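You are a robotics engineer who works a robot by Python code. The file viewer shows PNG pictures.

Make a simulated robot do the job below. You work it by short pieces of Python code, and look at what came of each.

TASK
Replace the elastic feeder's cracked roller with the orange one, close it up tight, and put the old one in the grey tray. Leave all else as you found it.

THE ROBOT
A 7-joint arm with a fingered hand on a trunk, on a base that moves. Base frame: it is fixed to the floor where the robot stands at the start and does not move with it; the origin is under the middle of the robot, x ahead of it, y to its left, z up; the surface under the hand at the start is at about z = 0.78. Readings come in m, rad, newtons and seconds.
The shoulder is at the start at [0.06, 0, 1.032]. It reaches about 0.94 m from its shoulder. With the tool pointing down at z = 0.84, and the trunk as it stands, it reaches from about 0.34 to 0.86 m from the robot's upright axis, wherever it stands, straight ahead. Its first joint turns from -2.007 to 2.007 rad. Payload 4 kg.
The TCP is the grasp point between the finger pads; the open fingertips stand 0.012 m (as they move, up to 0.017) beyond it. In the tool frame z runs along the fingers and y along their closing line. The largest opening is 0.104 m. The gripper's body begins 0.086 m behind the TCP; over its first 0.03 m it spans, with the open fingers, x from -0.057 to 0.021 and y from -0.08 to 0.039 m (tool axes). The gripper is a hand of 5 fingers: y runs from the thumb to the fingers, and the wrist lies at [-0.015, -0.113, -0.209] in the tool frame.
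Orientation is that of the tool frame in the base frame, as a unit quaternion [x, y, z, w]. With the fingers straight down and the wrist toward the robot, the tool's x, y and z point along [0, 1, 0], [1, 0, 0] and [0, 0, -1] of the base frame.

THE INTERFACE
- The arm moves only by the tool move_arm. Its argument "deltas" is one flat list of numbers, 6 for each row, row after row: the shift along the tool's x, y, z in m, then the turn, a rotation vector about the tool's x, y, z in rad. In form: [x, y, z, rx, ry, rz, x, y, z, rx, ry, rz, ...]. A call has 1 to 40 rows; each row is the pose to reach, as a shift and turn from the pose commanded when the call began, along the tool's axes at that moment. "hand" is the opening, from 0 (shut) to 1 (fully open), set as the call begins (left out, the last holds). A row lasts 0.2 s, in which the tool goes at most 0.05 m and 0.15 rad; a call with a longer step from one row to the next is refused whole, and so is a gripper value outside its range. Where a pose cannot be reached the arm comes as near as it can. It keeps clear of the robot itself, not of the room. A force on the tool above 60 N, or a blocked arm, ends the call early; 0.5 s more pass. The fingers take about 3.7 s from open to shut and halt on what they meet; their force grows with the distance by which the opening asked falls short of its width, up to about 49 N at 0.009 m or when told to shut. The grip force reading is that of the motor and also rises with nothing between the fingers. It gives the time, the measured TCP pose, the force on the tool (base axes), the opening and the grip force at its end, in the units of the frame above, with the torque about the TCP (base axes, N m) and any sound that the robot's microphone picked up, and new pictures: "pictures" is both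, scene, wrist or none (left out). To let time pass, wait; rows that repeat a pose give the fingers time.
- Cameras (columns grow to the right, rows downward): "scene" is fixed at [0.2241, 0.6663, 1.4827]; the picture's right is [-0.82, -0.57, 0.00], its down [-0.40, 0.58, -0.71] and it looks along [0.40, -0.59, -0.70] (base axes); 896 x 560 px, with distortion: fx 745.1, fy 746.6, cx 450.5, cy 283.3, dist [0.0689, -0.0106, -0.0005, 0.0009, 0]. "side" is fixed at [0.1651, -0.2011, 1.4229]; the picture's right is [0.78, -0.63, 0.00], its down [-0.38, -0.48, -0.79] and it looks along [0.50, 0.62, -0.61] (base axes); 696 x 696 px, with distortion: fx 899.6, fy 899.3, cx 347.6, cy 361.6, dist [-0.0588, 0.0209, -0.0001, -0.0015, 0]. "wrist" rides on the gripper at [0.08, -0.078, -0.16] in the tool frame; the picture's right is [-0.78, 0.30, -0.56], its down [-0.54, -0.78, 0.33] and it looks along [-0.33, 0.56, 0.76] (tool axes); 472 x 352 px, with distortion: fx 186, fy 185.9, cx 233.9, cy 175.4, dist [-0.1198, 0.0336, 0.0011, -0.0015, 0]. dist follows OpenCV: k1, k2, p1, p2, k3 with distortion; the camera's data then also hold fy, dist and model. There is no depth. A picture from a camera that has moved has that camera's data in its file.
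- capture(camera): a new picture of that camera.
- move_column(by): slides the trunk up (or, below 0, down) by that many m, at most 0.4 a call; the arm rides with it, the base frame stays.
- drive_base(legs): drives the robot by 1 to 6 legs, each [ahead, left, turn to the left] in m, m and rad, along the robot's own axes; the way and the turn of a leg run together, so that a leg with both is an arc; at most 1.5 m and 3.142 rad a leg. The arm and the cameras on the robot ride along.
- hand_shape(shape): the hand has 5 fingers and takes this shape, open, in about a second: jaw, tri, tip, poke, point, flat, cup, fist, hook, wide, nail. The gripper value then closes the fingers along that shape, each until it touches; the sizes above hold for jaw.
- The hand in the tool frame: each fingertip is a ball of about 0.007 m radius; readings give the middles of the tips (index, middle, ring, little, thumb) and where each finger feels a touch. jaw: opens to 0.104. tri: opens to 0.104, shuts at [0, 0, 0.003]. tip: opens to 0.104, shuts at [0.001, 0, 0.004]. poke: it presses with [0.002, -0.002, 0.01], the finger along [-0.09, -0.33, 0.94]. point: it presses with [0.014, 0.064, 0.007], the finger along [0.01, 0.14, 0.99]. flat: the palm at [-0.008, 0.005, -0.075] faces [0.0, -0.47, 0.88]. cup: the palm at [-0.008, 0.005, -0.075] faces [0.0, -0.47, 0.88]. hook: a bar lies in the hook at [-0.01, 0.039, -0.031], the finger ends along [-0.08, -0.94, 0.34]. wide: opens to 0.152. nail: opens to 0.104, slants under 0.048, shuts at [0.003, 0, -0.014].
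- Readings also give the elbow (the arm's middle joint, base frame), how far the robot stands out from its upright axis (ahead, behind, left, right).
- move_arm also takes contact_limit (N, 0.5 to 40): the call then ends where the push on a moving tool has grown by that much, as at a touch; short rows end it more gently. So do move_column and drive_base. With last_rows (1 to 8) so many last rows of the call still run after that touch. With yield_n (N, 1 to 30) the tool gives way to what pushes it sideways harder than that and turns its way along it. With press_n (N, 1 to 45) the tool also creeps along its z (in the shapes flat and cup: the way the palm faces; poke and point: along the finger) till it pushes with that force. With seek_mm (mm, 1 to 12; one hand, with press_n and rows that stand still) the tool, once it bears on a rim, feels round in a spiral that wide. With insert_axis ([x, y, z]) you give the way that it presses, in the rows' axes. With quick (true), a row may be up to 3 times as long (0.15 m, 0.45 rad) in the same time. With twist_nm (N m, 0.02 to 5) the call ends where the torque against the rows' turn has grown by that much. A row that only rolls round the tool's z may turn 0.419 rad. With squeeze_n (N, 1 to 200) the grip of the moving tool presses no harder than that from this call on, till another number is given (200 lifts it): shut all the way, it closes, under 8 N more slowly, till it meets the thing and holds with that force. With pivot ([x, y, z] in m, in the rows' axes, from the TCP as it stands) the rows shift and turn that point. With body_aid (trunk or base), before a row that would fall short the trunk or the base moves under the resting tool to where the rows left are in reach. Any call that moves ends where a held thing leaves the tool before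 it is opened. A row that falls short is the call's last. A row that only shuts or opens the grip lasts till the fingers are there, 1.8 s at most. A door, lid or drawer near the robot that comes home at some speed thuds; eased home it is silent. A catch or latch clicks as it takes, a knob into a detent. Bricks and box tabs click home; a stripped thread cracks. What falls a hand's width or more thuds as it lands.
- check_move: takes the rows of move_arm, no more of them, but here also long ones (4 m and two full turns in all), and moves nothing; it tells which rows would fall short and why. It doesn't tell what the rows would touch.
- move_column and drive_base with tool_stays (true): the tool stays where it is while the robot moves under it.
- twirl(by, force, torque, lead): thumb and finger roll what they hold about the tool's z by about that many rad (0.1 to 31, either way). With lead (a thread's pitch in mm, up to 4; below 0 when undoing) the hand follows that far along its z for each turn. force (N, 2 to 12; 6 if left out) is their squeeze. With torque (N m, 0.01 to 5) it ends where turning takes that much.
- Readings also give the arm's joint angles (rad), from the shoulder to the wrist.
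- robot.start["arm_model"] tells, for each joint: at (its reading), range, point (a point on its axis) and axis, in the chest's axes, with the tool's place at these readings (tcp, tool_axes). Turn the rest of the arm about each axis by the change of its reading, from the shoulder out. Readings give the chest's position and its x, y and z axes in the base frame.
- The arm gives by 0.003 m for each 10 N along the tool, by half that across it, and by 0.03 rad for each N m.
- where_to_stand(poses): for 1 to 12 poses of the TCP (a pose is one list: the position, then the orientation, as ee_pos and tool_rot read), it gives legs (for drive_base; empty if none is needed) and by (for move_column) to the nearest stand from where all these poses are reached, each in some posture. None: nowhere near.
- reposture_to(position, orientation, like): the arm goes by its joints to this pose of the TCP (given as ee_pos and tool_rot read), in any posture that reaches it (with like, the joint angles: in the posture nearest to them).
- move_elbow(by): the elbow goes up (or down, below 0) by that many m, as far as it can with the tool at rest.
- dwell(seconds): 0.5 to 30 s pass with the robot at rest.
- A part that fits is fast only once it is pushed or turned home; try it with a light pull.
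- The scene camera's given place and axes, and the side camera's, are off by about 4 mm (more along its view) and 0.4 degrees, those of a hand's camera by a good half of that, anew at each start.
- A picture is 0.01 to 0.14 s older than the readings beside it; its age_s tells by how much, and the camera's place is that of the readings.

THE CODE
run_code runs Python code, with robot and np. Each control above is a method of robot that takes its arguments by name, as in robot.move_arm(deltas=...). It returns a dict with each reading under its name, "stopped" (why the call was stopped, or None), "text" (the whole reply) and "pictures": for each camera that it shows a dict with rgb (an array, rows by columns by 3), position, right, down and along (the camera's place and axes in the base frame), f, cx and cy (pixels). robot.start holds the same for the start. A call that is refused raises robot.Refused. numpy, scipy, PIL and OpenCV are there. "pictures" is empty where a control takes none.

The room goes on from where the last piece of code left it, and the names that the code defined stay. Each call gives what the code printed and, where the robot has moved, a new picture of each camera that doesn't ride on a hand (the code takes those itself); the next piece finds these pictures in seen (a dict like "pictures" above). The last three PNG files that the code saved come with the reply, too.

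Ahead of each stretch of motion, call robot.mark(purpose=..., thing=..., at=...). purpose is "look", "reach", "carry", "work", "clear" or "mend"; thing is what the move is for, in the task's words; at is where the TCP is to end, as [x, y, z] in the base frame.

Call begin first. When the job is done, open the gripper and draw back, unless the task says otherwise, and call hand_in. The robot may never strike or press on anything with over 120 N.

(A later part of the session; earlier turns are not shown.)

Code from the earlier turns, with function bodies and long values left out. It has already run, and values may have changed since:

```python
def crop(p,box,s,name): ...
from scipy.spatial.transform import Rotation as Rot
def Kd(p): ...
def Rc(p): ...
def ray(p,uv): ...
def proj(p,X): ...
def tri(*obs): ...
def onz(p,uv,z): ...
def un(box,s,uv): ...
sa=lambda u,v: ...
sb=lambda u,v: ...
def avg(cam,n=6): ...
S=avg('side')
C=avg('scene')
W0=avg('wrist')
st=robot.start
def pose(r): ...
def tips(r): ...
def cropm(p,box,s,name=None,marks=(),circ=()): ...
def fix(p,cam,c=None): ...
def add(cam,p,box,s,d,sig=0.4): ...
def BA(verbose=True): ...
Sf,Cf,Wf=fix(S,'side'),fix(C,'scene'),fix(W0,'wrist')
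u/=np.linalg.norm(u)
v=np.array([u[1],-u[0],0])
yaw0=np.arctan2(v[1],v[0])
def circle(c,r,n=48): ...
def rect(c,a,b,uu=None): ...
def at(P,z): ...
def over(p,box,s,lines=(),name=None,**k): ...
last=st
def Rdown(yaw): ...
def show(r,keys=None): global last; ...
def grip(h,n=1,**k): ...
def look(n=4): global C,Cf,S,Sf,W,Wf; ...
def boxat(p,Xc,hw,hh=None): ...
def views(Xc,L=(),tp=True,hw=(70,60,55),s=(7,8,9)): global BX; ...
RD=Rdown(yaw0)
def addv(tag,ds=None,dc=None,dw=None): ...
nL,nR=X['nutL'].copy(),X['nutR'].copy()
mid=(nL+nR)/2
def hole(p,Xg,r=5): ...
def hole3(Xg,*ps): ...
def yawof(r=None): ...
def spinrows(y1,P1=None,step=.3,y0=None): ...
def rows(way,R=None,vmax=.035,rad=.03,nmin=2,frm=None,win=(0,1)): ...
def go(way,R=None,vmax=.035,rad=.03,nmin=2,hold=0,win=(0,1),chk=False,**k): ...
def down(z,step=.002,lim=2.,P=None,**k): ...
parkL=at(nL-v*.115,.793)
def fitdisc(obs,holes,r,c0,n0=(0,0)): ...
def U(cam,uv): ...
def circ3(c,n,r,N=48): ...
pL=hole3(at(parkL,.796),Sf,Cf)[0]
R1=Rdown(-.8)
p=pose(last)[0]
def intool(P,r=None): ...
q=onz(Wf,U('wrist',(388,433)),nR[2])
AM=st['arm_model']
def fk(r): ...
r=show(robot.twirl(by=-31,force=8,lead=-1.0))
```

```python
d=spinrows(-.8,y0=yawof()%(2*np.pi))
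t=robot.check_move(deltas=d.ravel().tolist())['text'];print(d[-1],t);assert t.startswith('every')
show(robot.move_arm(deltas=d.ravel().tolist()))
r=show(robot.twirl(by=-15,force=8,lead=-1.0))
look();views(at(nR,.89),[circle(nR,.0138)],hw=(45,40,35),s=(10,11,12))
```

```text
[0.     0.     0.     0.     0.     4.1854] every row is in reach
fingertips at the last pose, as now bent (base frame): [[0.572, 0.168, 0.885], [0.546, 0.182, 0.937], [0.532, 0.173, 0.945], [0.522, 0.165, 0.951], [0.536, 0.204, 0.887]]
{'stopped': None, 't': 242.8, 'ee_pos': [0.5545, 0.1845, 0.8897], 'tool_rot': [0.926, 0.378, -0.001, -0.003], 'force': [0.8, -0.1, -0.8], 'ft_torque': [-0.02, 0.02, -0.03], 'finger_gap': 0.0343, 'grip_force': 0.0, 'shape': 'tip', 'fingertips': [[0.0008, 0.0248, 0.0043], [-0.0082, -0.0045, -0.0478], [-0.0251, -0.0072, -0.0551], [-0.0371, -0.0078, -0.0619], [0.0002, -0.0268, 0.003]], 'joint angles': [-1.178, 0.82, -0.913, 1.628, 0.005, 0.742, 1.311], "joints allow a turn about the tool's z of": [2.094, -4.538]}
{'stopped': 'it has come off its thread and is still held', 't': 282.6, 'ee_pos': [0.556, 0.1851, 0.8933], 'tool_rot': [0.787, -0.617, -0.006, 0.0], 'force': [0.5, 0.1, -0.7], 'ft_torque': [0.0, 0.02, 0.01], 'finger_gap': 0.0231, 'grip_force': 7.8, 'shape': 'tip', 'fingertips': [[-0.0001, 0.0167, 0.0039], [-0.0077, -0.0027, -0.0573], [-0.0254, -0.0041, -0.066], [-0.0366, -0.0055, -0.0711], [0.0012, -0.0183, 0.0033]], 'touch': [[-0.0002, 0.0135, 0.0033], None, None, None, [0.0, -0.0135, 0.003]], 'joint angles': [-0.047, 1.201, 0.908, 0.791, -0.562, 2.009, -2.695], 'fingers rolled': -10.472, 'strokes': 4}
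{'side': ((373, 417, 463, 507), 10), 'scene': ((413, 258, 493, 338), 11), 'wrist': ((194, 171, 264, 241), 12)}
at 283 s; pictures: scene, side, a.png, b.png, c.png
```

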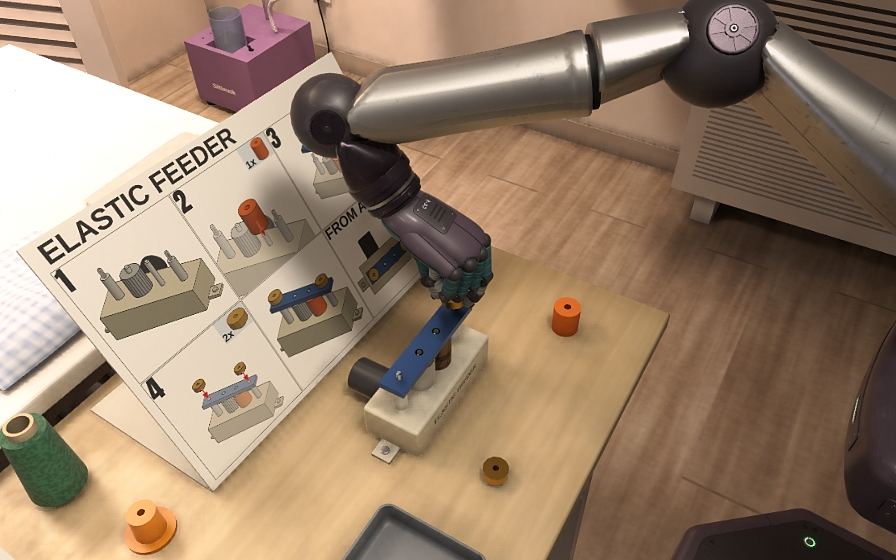

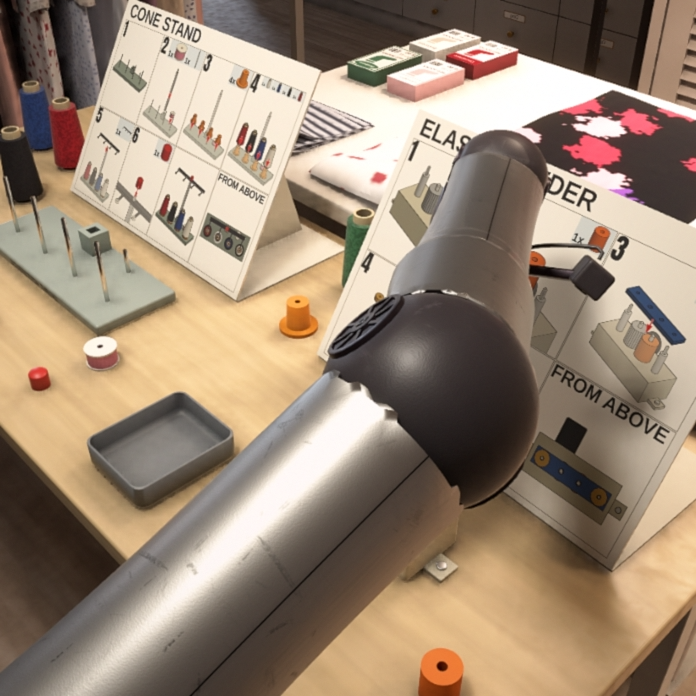

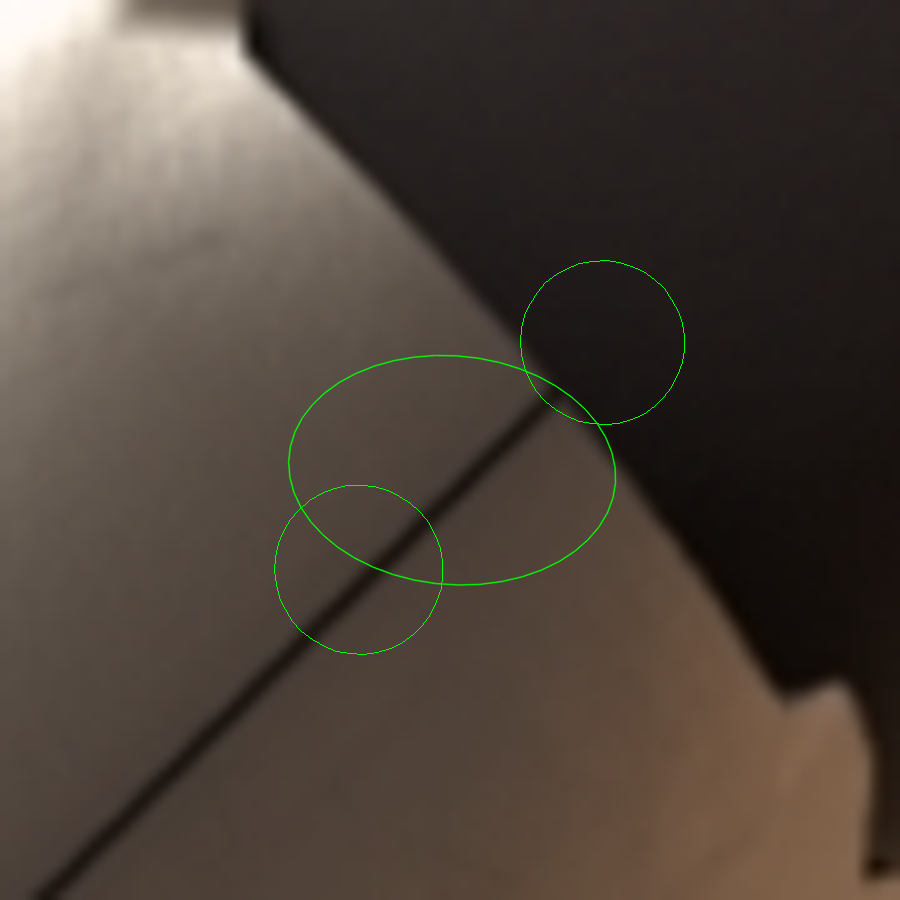

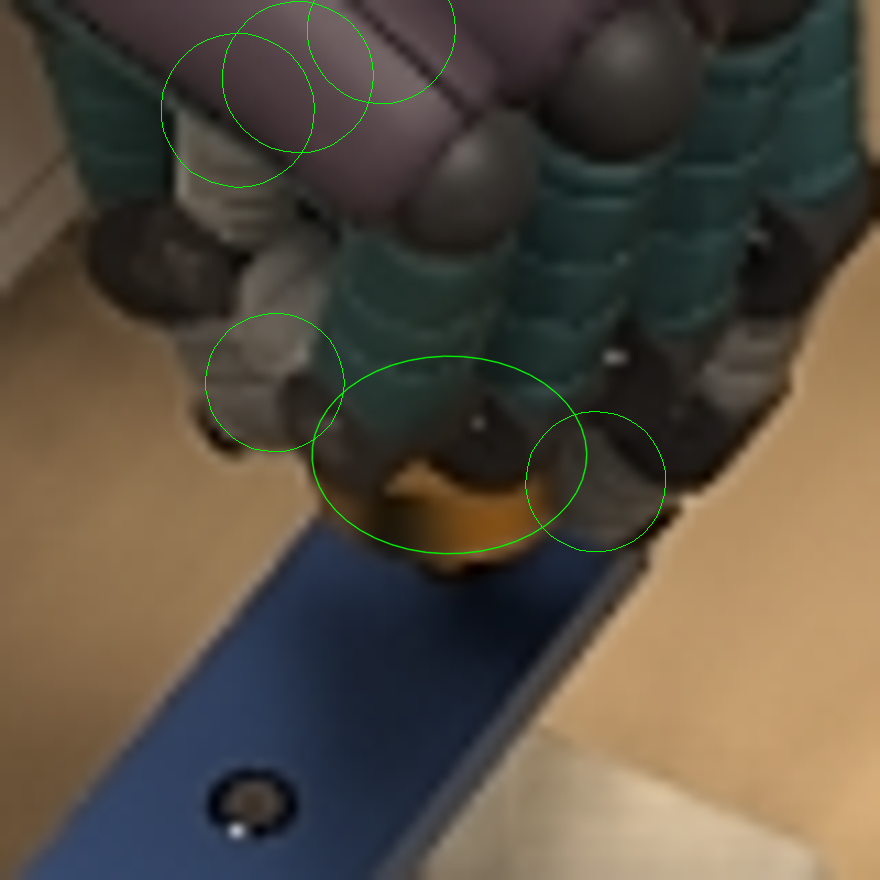

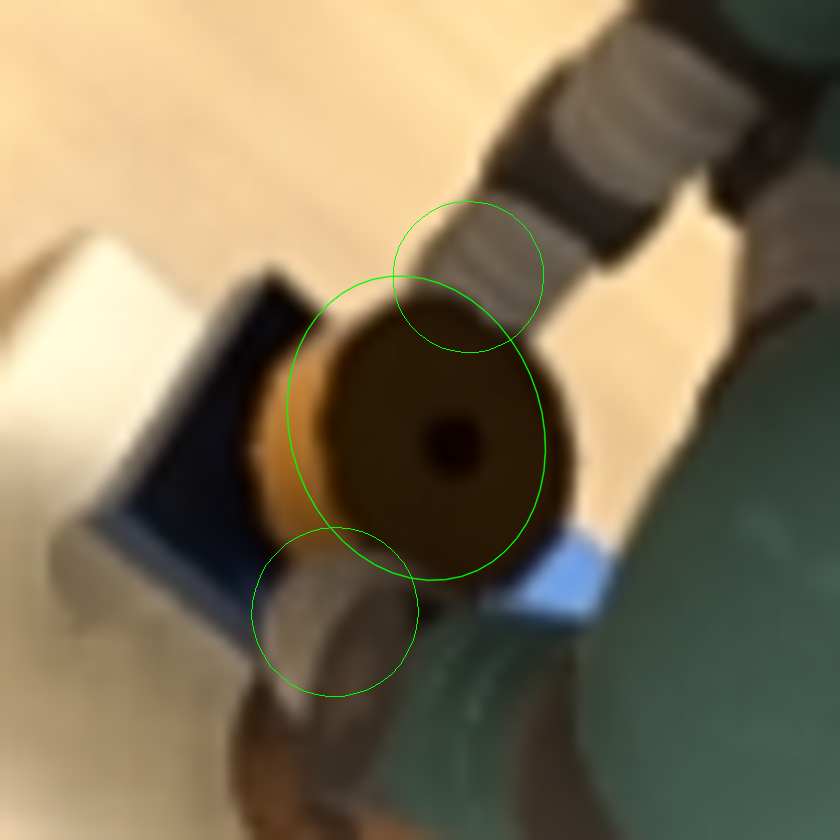

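```python
import inspect
def rowsY(way,dyaw,y1,**k):
    # large turn about the vertical: dyaw is the base-frame turn
    p0,R0=pose(last);win=k.get('win',(0,1))
    n=min(40,int(np.ceil(abs(dyaw)/.135*1.25/(win[1]-win[0]))))
    d=rows(way,None,nmin=n,**k);n=len(d)
    tt=np.linspace(0,1,201);g=np.cumsum(np.minimum(1,np.minimum(tt,1-tt)/.2));g/=g[-1]
    for i in range(n): d[i,3:]=[0,0,-dyaw*np.interp(((i+1)/n-win[0])/(win[1]-win[0]),tt,g)]
    return d
parkR=at(pL-u*.105,.793)
robot.mark(purpose='carry',thing='right thumb nut: to the table',at=parkR.tolist())
p=pose(last)[0]
d=rowsY([at(p,.93),at(parkR,.93),at(parkR,.801)],yaw0-yawof()%(2*np.pi),yaw0,rad=.05,win=(.15,.92))
t=robot.check_move(deltas=d.ravel().tolist())['text'];print(len(d),d[-1],t);assert t.startswith('every')
show(robot.move_arm(deltas=d.ravel().tolist(),squeeze_n=8))
assert last['stopped'] is None and 'touch' in last
r=down(.787,.002,2.5)
if r['stopped']:
    robot.mark(purpose='clear',thing='right thumb nut',at=at(parkR,.83).tolist())
    grip(.38)
look();views(at(parkR,.795),[],hw=(45,40,35),s=(10,11,12))
```

```text
40 [-0.0256  0.1133  0.0934  0.      0.      3.3068] every row is in reach
fingertips at the last pose, as now bent (base frame): [[0.455, 0.185, 0.799], [0.436, 0.175, 0.861], [0.437, 0.158, 0.869], [0.437, 0.146, 0.874], [0.419, 0.183, 0.8]]
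{'stopped': None, 't': 291.0, 'ee_pos': [0.4381, 0.1851, 0.8039], 'tool_rot': [0.679, 0.734, -0.001, -0.008], 'force': [1.1, 0.1, -0.9], 'ft_torque': [0.02, -0.01, 0.03], 'finger_gap': 0.0232, 'grip_force': 7.8, 'shape': 'tip', 'fingertips': [[-0.0001, 0.0167, 0.0039], [-0.0077, -0.0027, -0.0573], [-0.0254, -0.0041, -0.066], [-0.0366, -0.0055, -0.0711], [0.0012, -0.0183, 0.0033]], 'touch': [[0.0003, 0.0127, 0.0039], None, None, None, [0.001, -0.0124, 0.0027]], 'joint angles': [0.11, 0.658, 0.73, 2.22, 1.134, -0.646, -0.962], "joints allow a turn about the tool's z of": [5.585, -4.363]}
{'stopped': "stopped in row 8: the force on the tool changed by as much as was asked; the commanded pose now lies on the row's line, as far along as the tool got", 't': 293.1, 'ee_pos': [0.4381, 0.183, 0.793], 'tool_rot': [0.679, 0.734, 0.0, -0.008], 'force': [0.7, -0.3, 0.9], 'ft_torque': [0.02, 0.02, -0.01], 'finger_gap': 0.0225, 'grip_force': 7.9, 'shape': 'tip', 'fingertips': [[-0.0001, 0.0167, 0.0039], [-0.0077, -0.0027, -0.0573], [-0.0254, -0.0041, -0.066], [-0.0366, -0.0055, -0.0711], [-0.0005, -0.0184, 0.0024]], 'touch': [[-0.0002, 0.0131, 0.0038], None, None, None, [0.0003, -0.0134, 0.0027]], 'joint angles': [0.103, 0.693, 0.719, 2.22, 1.089, -0.667, -0.927], "joints allow a turn about the tool's z of": [5.585, -4.363], 'stopped in row 8': "the force on the tool changed by as much as was asked; the commanded pose now lies on the row's line, as far along as the tool got"}
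{'stopped': None, 't': 294.6, 'ee_pos': [0.438, 0.1832, 0.7929], 'tool_rot': [0.679, 0.734, 0.0, -0.008], 'force': [0.0, 0.1, 0.1], 'mean force': [-0.09, -0.25, 0.27], 'ft_torque': [0.01, -0.01, -0.01], 'finger_gap': 0.0396, 'grip_force': 0.1, 'shape': 'tip', 'fingertips': [[-0.0006, 0.027, 0.0043], [-0.0096, -0.0038, -0.0473], [-0.0246, -0.0065, -0.0558], [-0.0362, -0.0082, -0.063], [0.0001, -0.0277, 0.0029]], 'joint angles': [0.103, 0.693, 0.721, 2.22, 1.087, -0.667, -0.925], "joints allow a turn about the tool's z of": [5.585, -4.363]}
{'side': ((268, 559, 358, 649), 10), 'scene': ((499, 357, 579, 437), 11), 'wrist': ((196, 171, 266, 241), 12)}
at 295 s; pictures: scene, side, a.png, b.png, c.png
```

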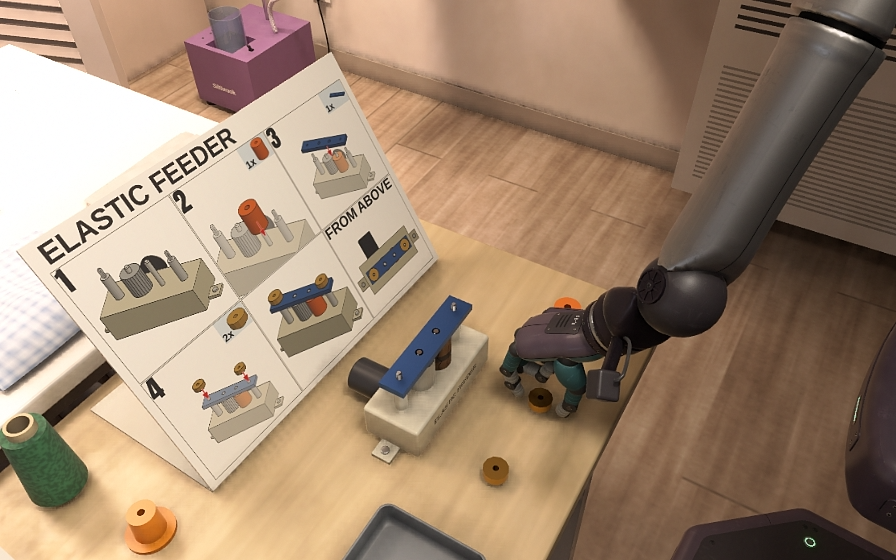

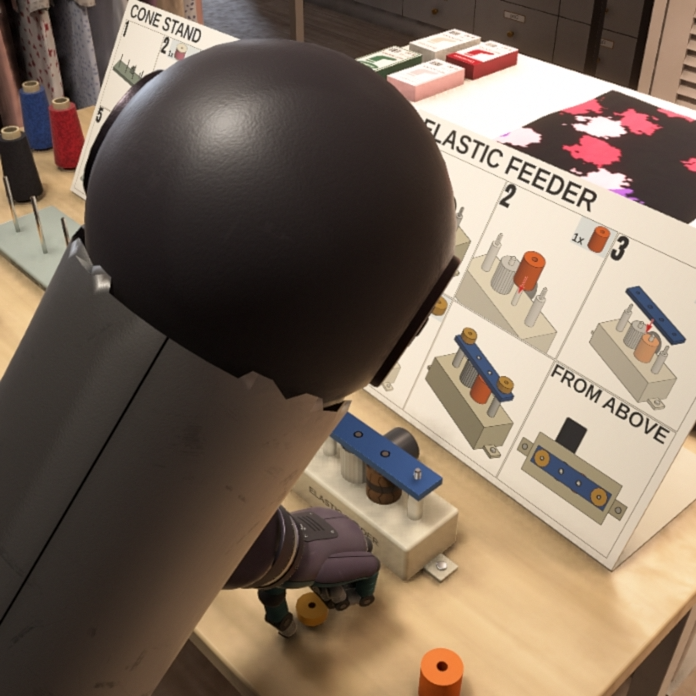

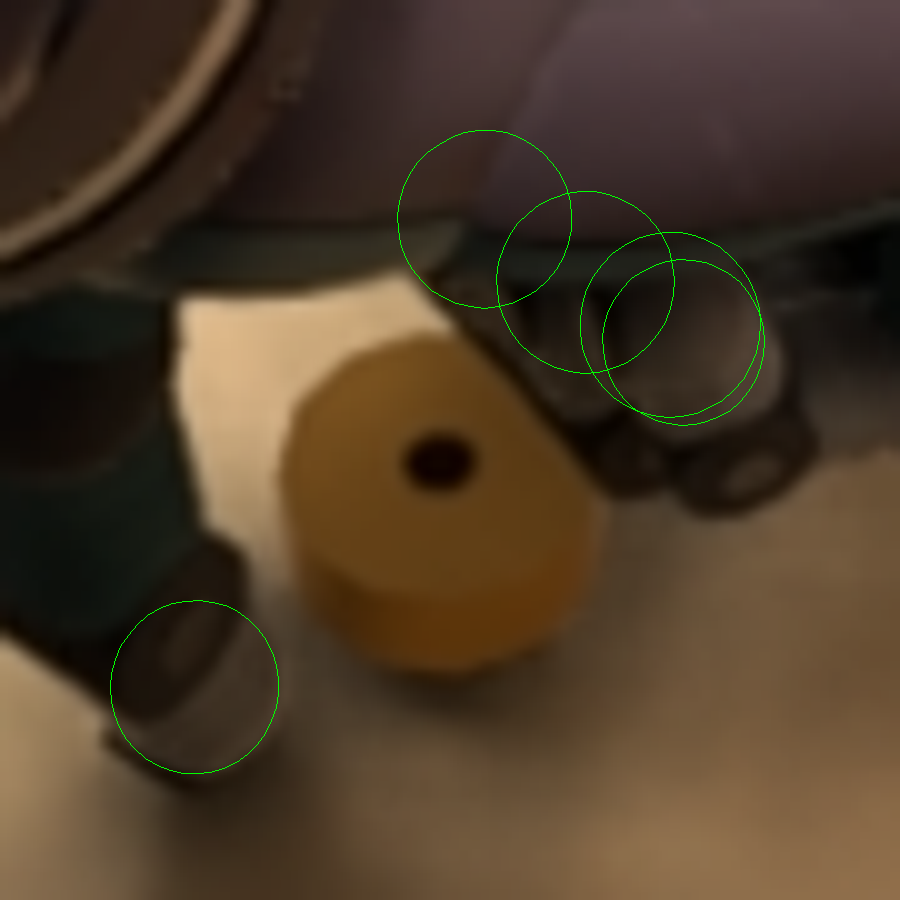

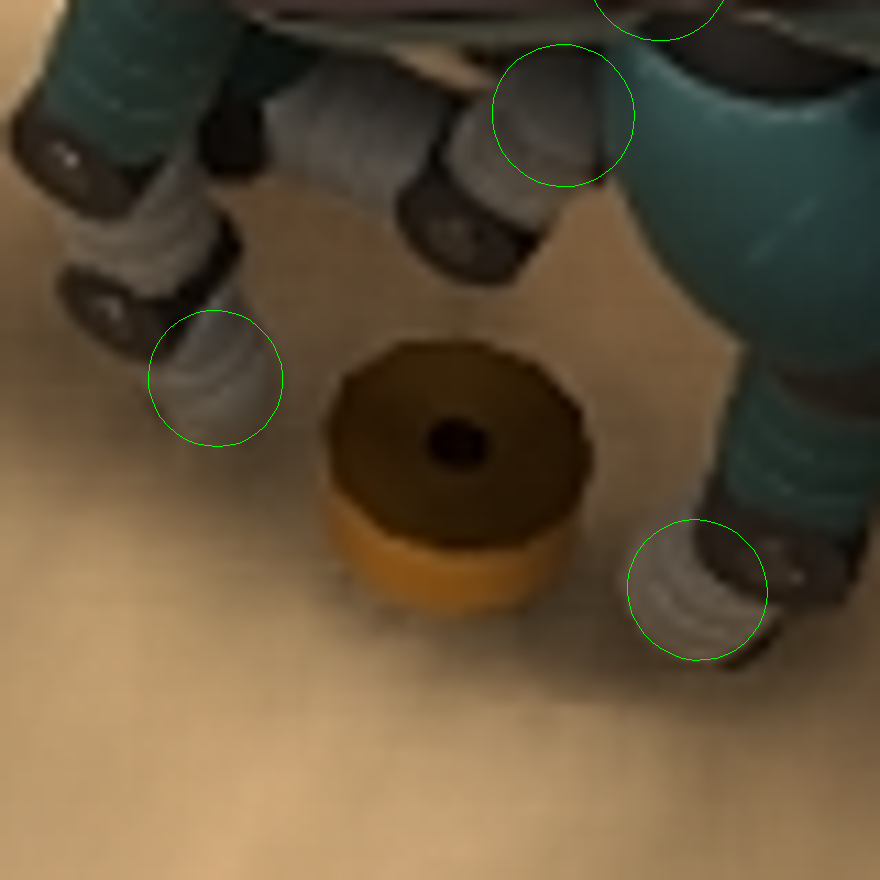

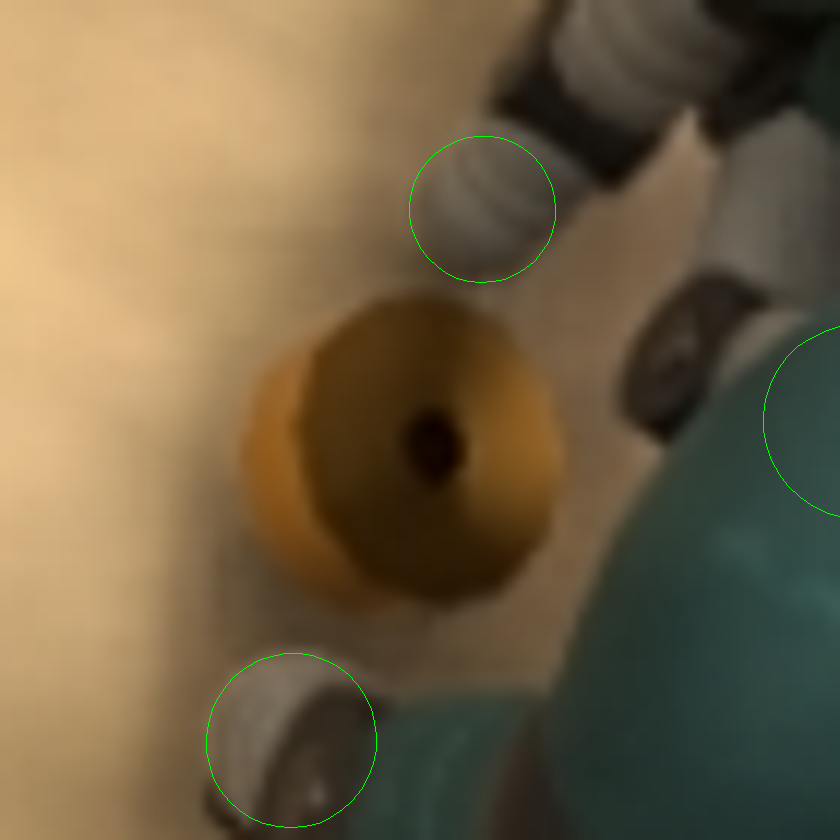

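```python
pR=hole3(at(parkR,.796),Sf,Cf)[0];print(pL,pR)
Sb,Cb=Sf,Cf
robot.mark(purpose='reach',thing='blue bridge plate of the elastic feeder',at=at(mid,.873).tolist())
p=pose(last)[0]
go([at(p,.93),at(mid,.925)],RD,rad=.07,chk=True)
show(robot.hand_shape(shape='tri'))
go([at(mid,.888)],RD,nmin=9,hand=.42)
look();views(at(mid,.875),[rect(at(mid,.8735),.071,.015)],hw=(85,70,70),s=(6,7,7))
```

```text
[0.4311 0.2883 0.7956] [0.4375 0.1831 0.7959]
{'stopped': None, 't': 297.4, 'ee_pos': [0.5507, 0.2441, 0.9249], 'tool_rot': [0.679, 0.734, -0.001, 0.001], 'force': [0.1, -0.2, 0.1], 'ft_torque': [0.01, -0.03, 0.0], 'finger_gap': 0.0396, 'grip_force': 0.1, 'shape': 'tip', 'fingertips': [[-0.0006, 0.027, 0.0043], [-0.0096, -0.0038, -0.0473], [-0.0245, -0.0075, -0.0552], [-0.0363, -0.0084, -0.0617], [0.0001, -0.0277, 0.0029]], 'joint angles': [0.084, 0.597, 0.812, 1.756, 1.864, -0.7, -1.773], "joints allow a turn about the tool's z of": [2.269, -0.873]}
{'stopped': None, 't': 298.3, 'ee_pos': [0.5509, 0.2438, 0.925], 'tool_rot': [0.679, 0.734, -0.001, 0.002], 'force': [0.0, 0.4, 0.3], 'ft_torque': [-0.01, -0.02, -0.01], 'finger_gap': 0.0935, 'grip_force': 0.0, 'shape': 'tri', 'fingertips': [[0.0084, 0.054, 0.0033], [-0.0088, 0.0537, 0.0039], [-0.0245, -0.0075, -0.0552], [-0.0363, -0.0084, -0.0617], [-0.0001, -0.0592, 0.0012]], 'joint angles': [0.084, 0.597, 0.81, 1.756, 1.864, -0.7, -1.773]}
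{'stopped': None, 't': 300.4, 'ee_pos': [0.5496, 0.2406, 0.8892], 'tool_rot': [0.681, 0.732, 0.002, 0.0], 'force': [0.1, -0.7, -0.4], 'ft_torque': [-0.01, -0.02, 0.0], 'finger_gap': 0.0437, 'grip_force': 0.0, 'shape': 'tri', 'fingertips': [[0.009, 0.0288, 0.0037], [-0.009, 0.029, 0.0036], [-0.0245, -0.0075, -0.0552], [-0.0374, -0.0077, -0.0612], [-0.0008, -0.0296, 0.003]], 'joint angles': [0.044, 0.648, 0.745, 1.791, 1.74, -0.651, -1.639], "joints allow a turn about the tool's z of": [5.585, -0.873]}
{'side': ((286, 357, 456, 527), 6), 'scene': ((357, 270, 497, 410), 7), 'wrist': ((153, 138, 293, 278), 7)}
at 300 s; pictures: scene, side, a.png, b.png, c.png
```

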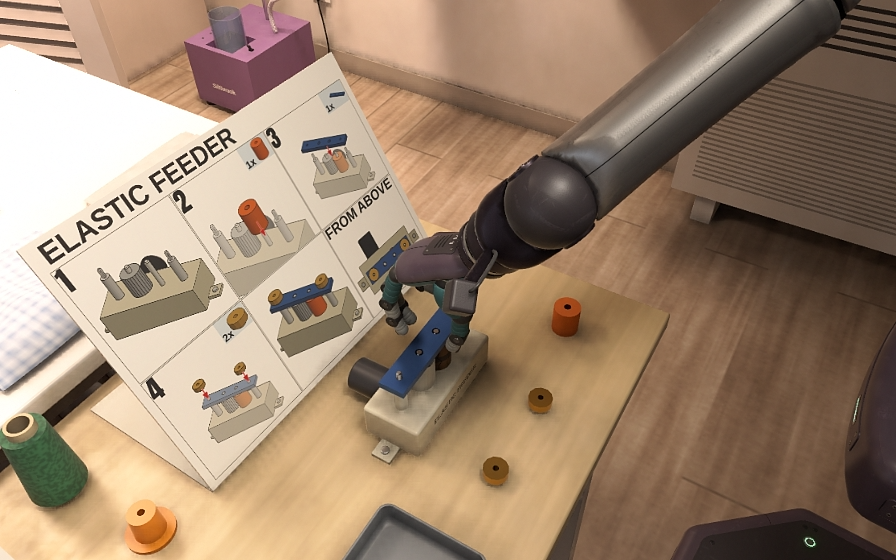

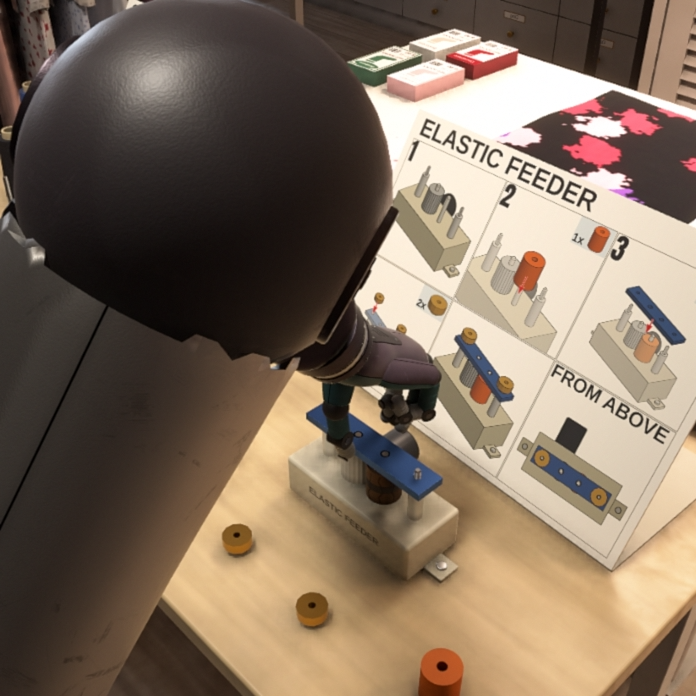

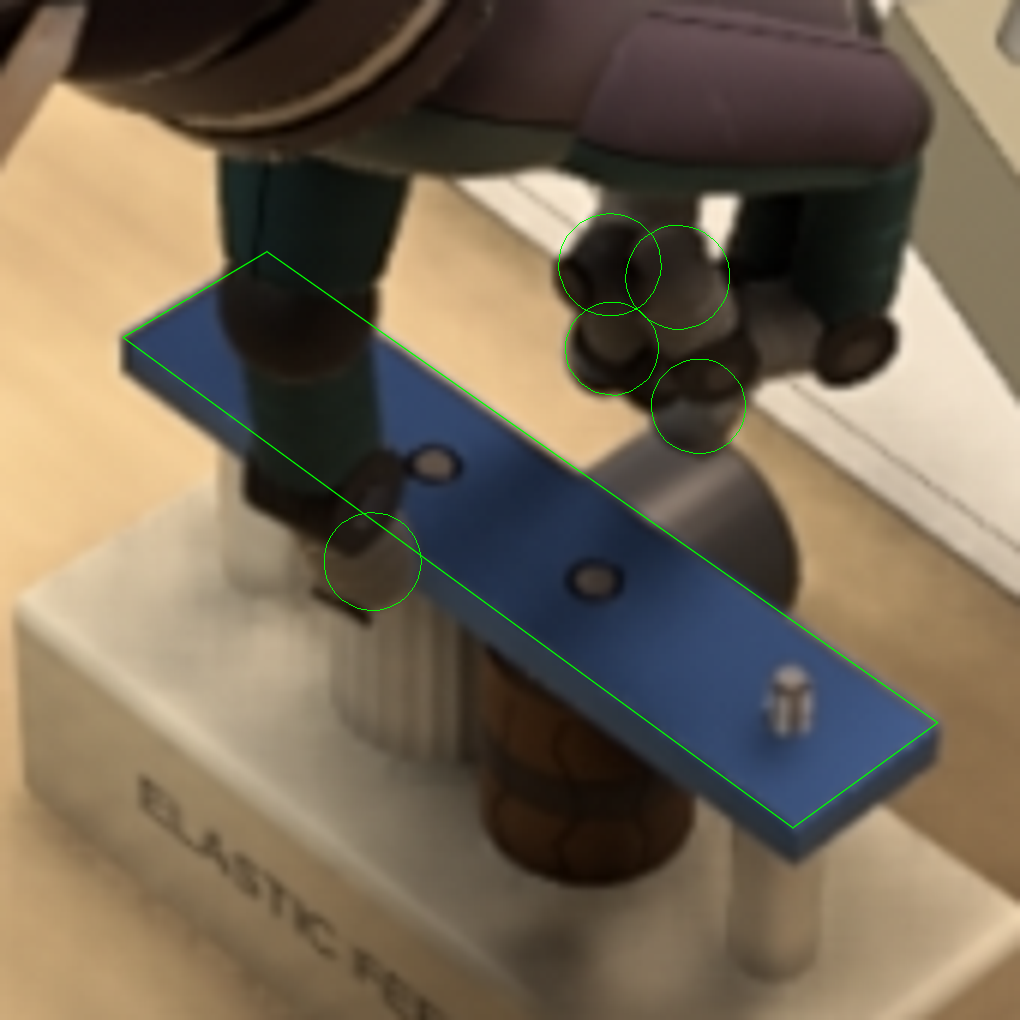

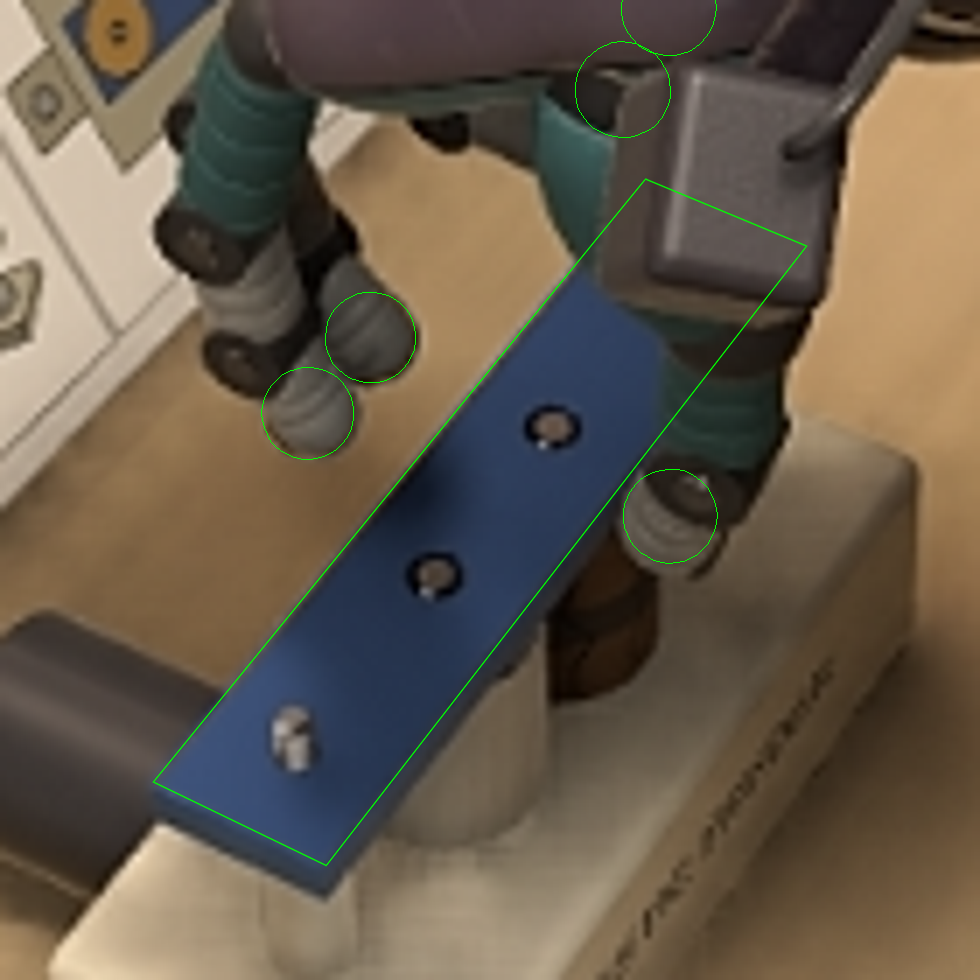

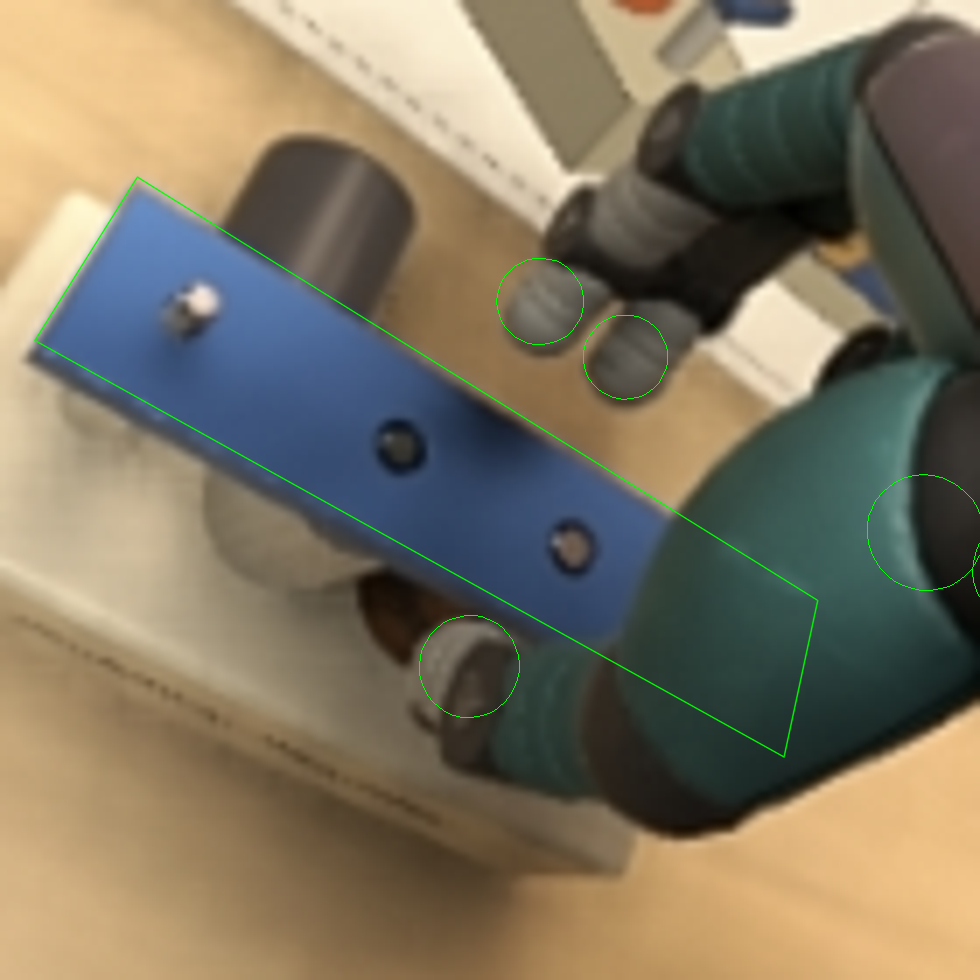

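```python
addv('2',{'th':(366,562),'mi':(698,402)},{'ix':(308,413),'mi':(371,337),'th':(667,522)},{'ix':(544,308),'mi':(626,362),'th':(463,668),'pinL':(400,446),'pinR':(572,546)})
go([at(mid,.8728)+v*.0005],RD,nmin=4,hand=.37)
grip(0,squeeze_n=10)
look();views(at(mid,.875),[rect(at(mid,.8735),.071,.015)],hw=(85,70,70),s=(6,7,7))
plate_seated=dict(r=last,S=S,C=C,W=W)
```

```text
{'stopped': None, 't': 301.6, 'ee_pos': [0.5506, 0.2405, 0.8723], 'tool_rot': [0.681, 0.732, 0.001, 0.0], 'force': [0.3, 0.0, -0.4], 'ft_torque': [0.03, 0.02, -0.04], 'finger_gap': 0.0393, 'grip_force': 0.1, 'shape': 'tri', 'fingertips': [[0.009, 0.0264, 0.004], [-0.0088, 0.0264, 0.004], [-0.0245, -0.0075, -0.0552], [-0.0356, -0.008, -0.061], [0.0002, -0.0271, 0.003]], 'joint angles': [0.021, 0.679, 0.716, 1.796, 1.681, -0.637, -1.58], "joints allow a turn about the tool's z of": [5.585, -0.873]}
{'stopped': None, 't': 303.3, 'ee_pos': [0.551, 0.2405, 0.8723], 'tool_rot': [0.681, 0.732, 0.002, 0.0], 'force': [1.9, -1.0, -0.9], 'mean force': [0.62, -0.1, 0.16], 'ft_torque': [0.0, -0.01, 0.04], 'finger_gap': 0.026, 'grip_force': 9.7, 'shape': 'tri', 'fingertips': [[0.0083, 0.0197, 0.004], [-0.0082, 0.0197, 0.0042], [-0.0258, -0.0069, -0.0606], [-0.0353, -0.0074, -0.0673], [0.0001, -0.0213, 0.0036]], 'touch': [[0.0088, 0.0152, 0.0041], [-0.0093, 0.0151, 0.0043], None, None, [0.0004, -0.0155, 0.0033]], 'joint angles': [0.021, 0.681, 0.716, 1.794, 1.679, -0.637, -1.58], "joints allow a turn about the tool's z of": [5.585, -0.873]}
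{'side': ((286, 357, 456, 527), 6), 'scene': ((357, 270, 497, 410), 7), 'wrist': ((161, 136, 301, 276), 7)}
at 303 s; pictures: scene, side, a.png, b.png, c.png
```

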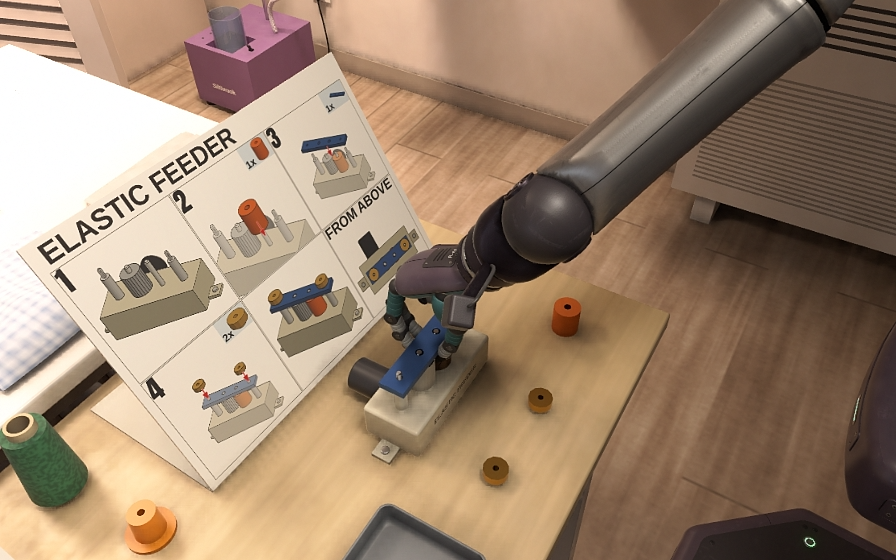

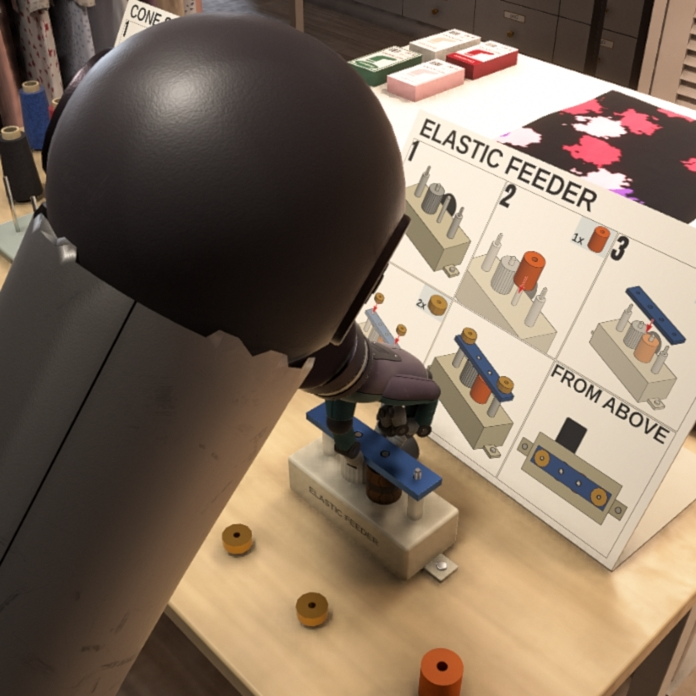

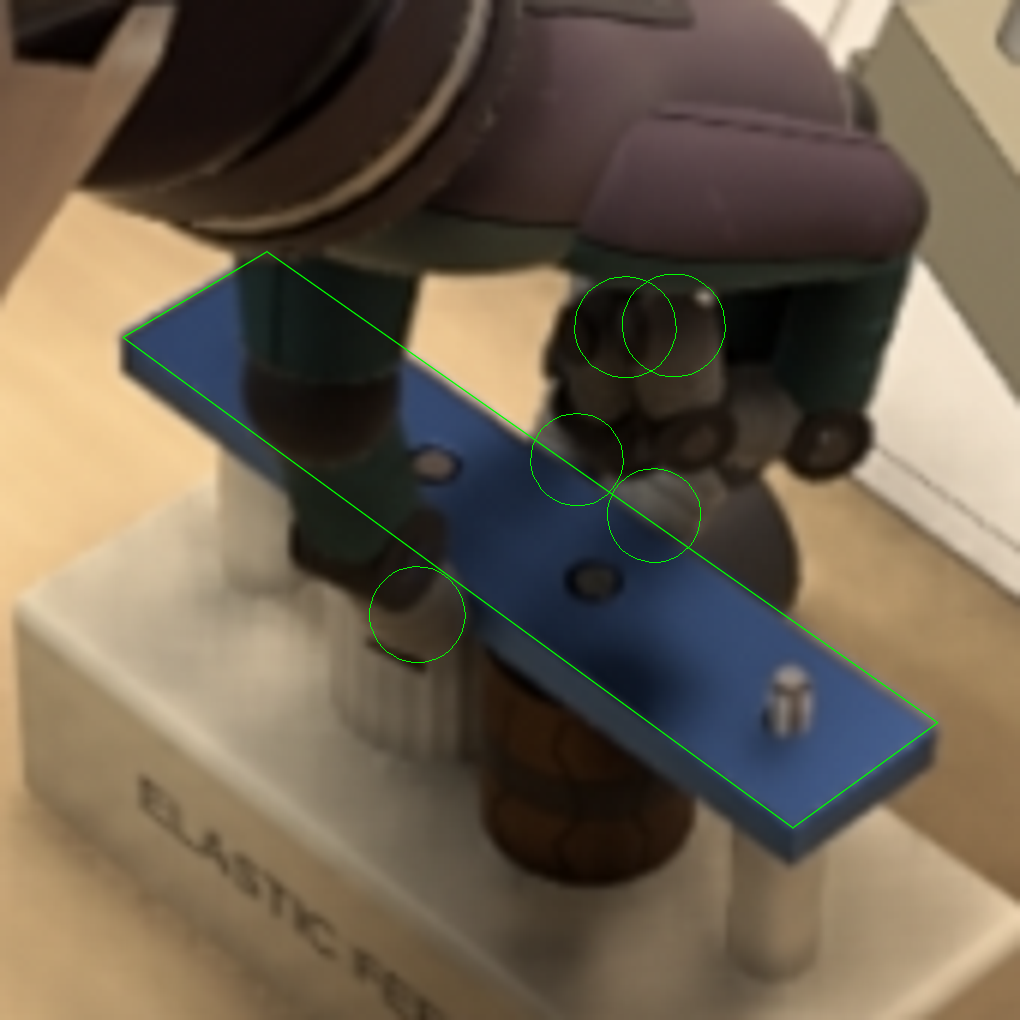

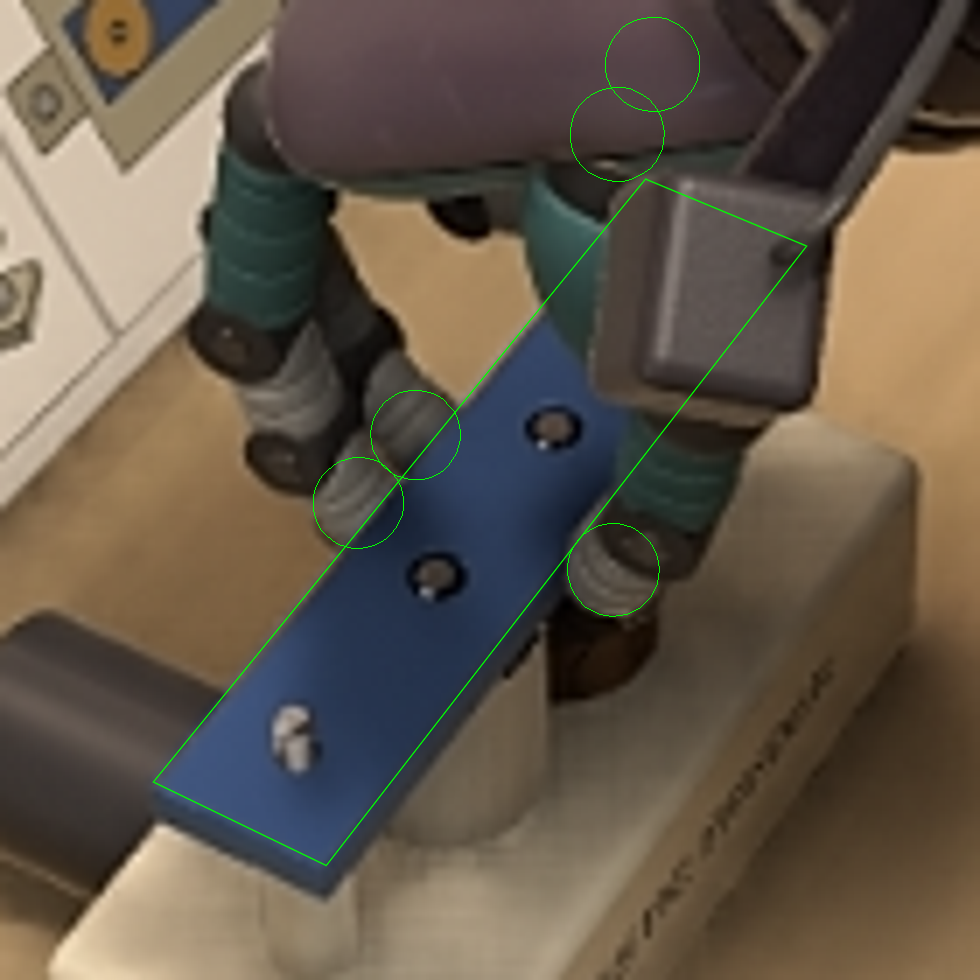

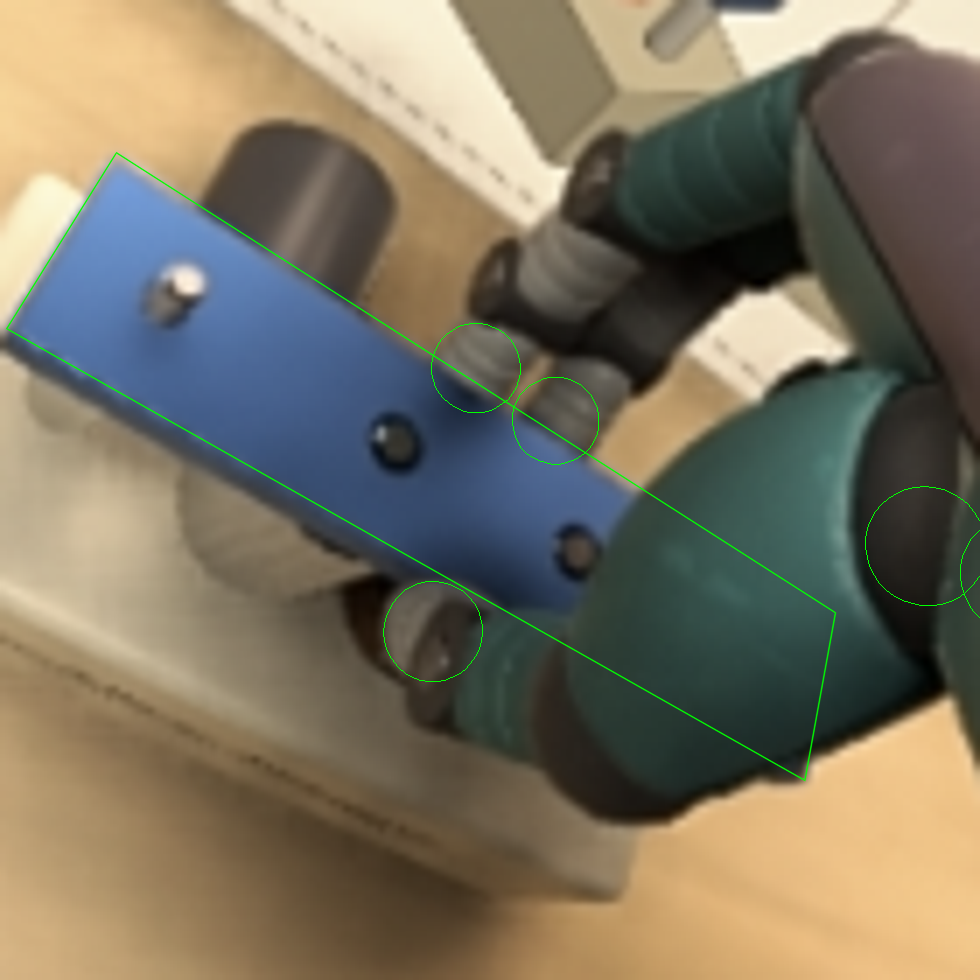

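```python
pm=(pL+pR)/2;up=(pL-pR);yawP=np.arctan2(-up[0],up[1]);print(pm,yawP)
robot.mark(purpose='carry',thing='blue bridge plate: off the studs, to rest on the two nuts',at=at(pm,.803).tolist())
down(.899,.003,6)
look();views(at(mid,.89),[rect(at(mid,.9002),.071,.015)],tp=False,hw=(85,70,70),s=(6,7,7))
plate_lift=dict(r=last,S=S,C=C,W=W)
```

```text
[0.4343 0.2357 0.7958] 0.06166788204427922
{'stopped': None, 't': 305.5, 'ee_pos': [0.5501, 0.2394, 0.8984], 'tool_rot': [0.681, 0.732, 0.001, 0.0], 'force': [0.2, 0.0, -0.8], 'ft_torque': [-0.01, -0.03, 0.0], 'finger_gap': 0.0263, 'grip_force': 10.5, 'shape': 'tri', 'fingertips': [[0.0094, 0.0196, 0.0045], [-0.0093, 0.0184, 0.0037], [-0.0248, -0.0041, -0.0651], [-0.0371, -0.0062, -0.07], [0.0001, -0.0213, 0.0036]], 'touch': [[0.0089, 0.0152, 0.0035], [-0.0088, 0.0138, 0.0037], None, None, [0.0007, -0.0151, 0.0036]], 'joint angles': [0.056, 0.635, 0.763, 1.78, 1.775, -0.663, -1.676], "joints allow a turn about the tool's z of": [2.618, -0.873]}
{'side': ((287, 345, 457, 515), 6), 'scene': ((357, 261, 497, 401), 7), 'wrist': ((155, 138, 295, 278), 7)}
at 306 s; pictures: scene, side, a.png, b.png, c.png
```

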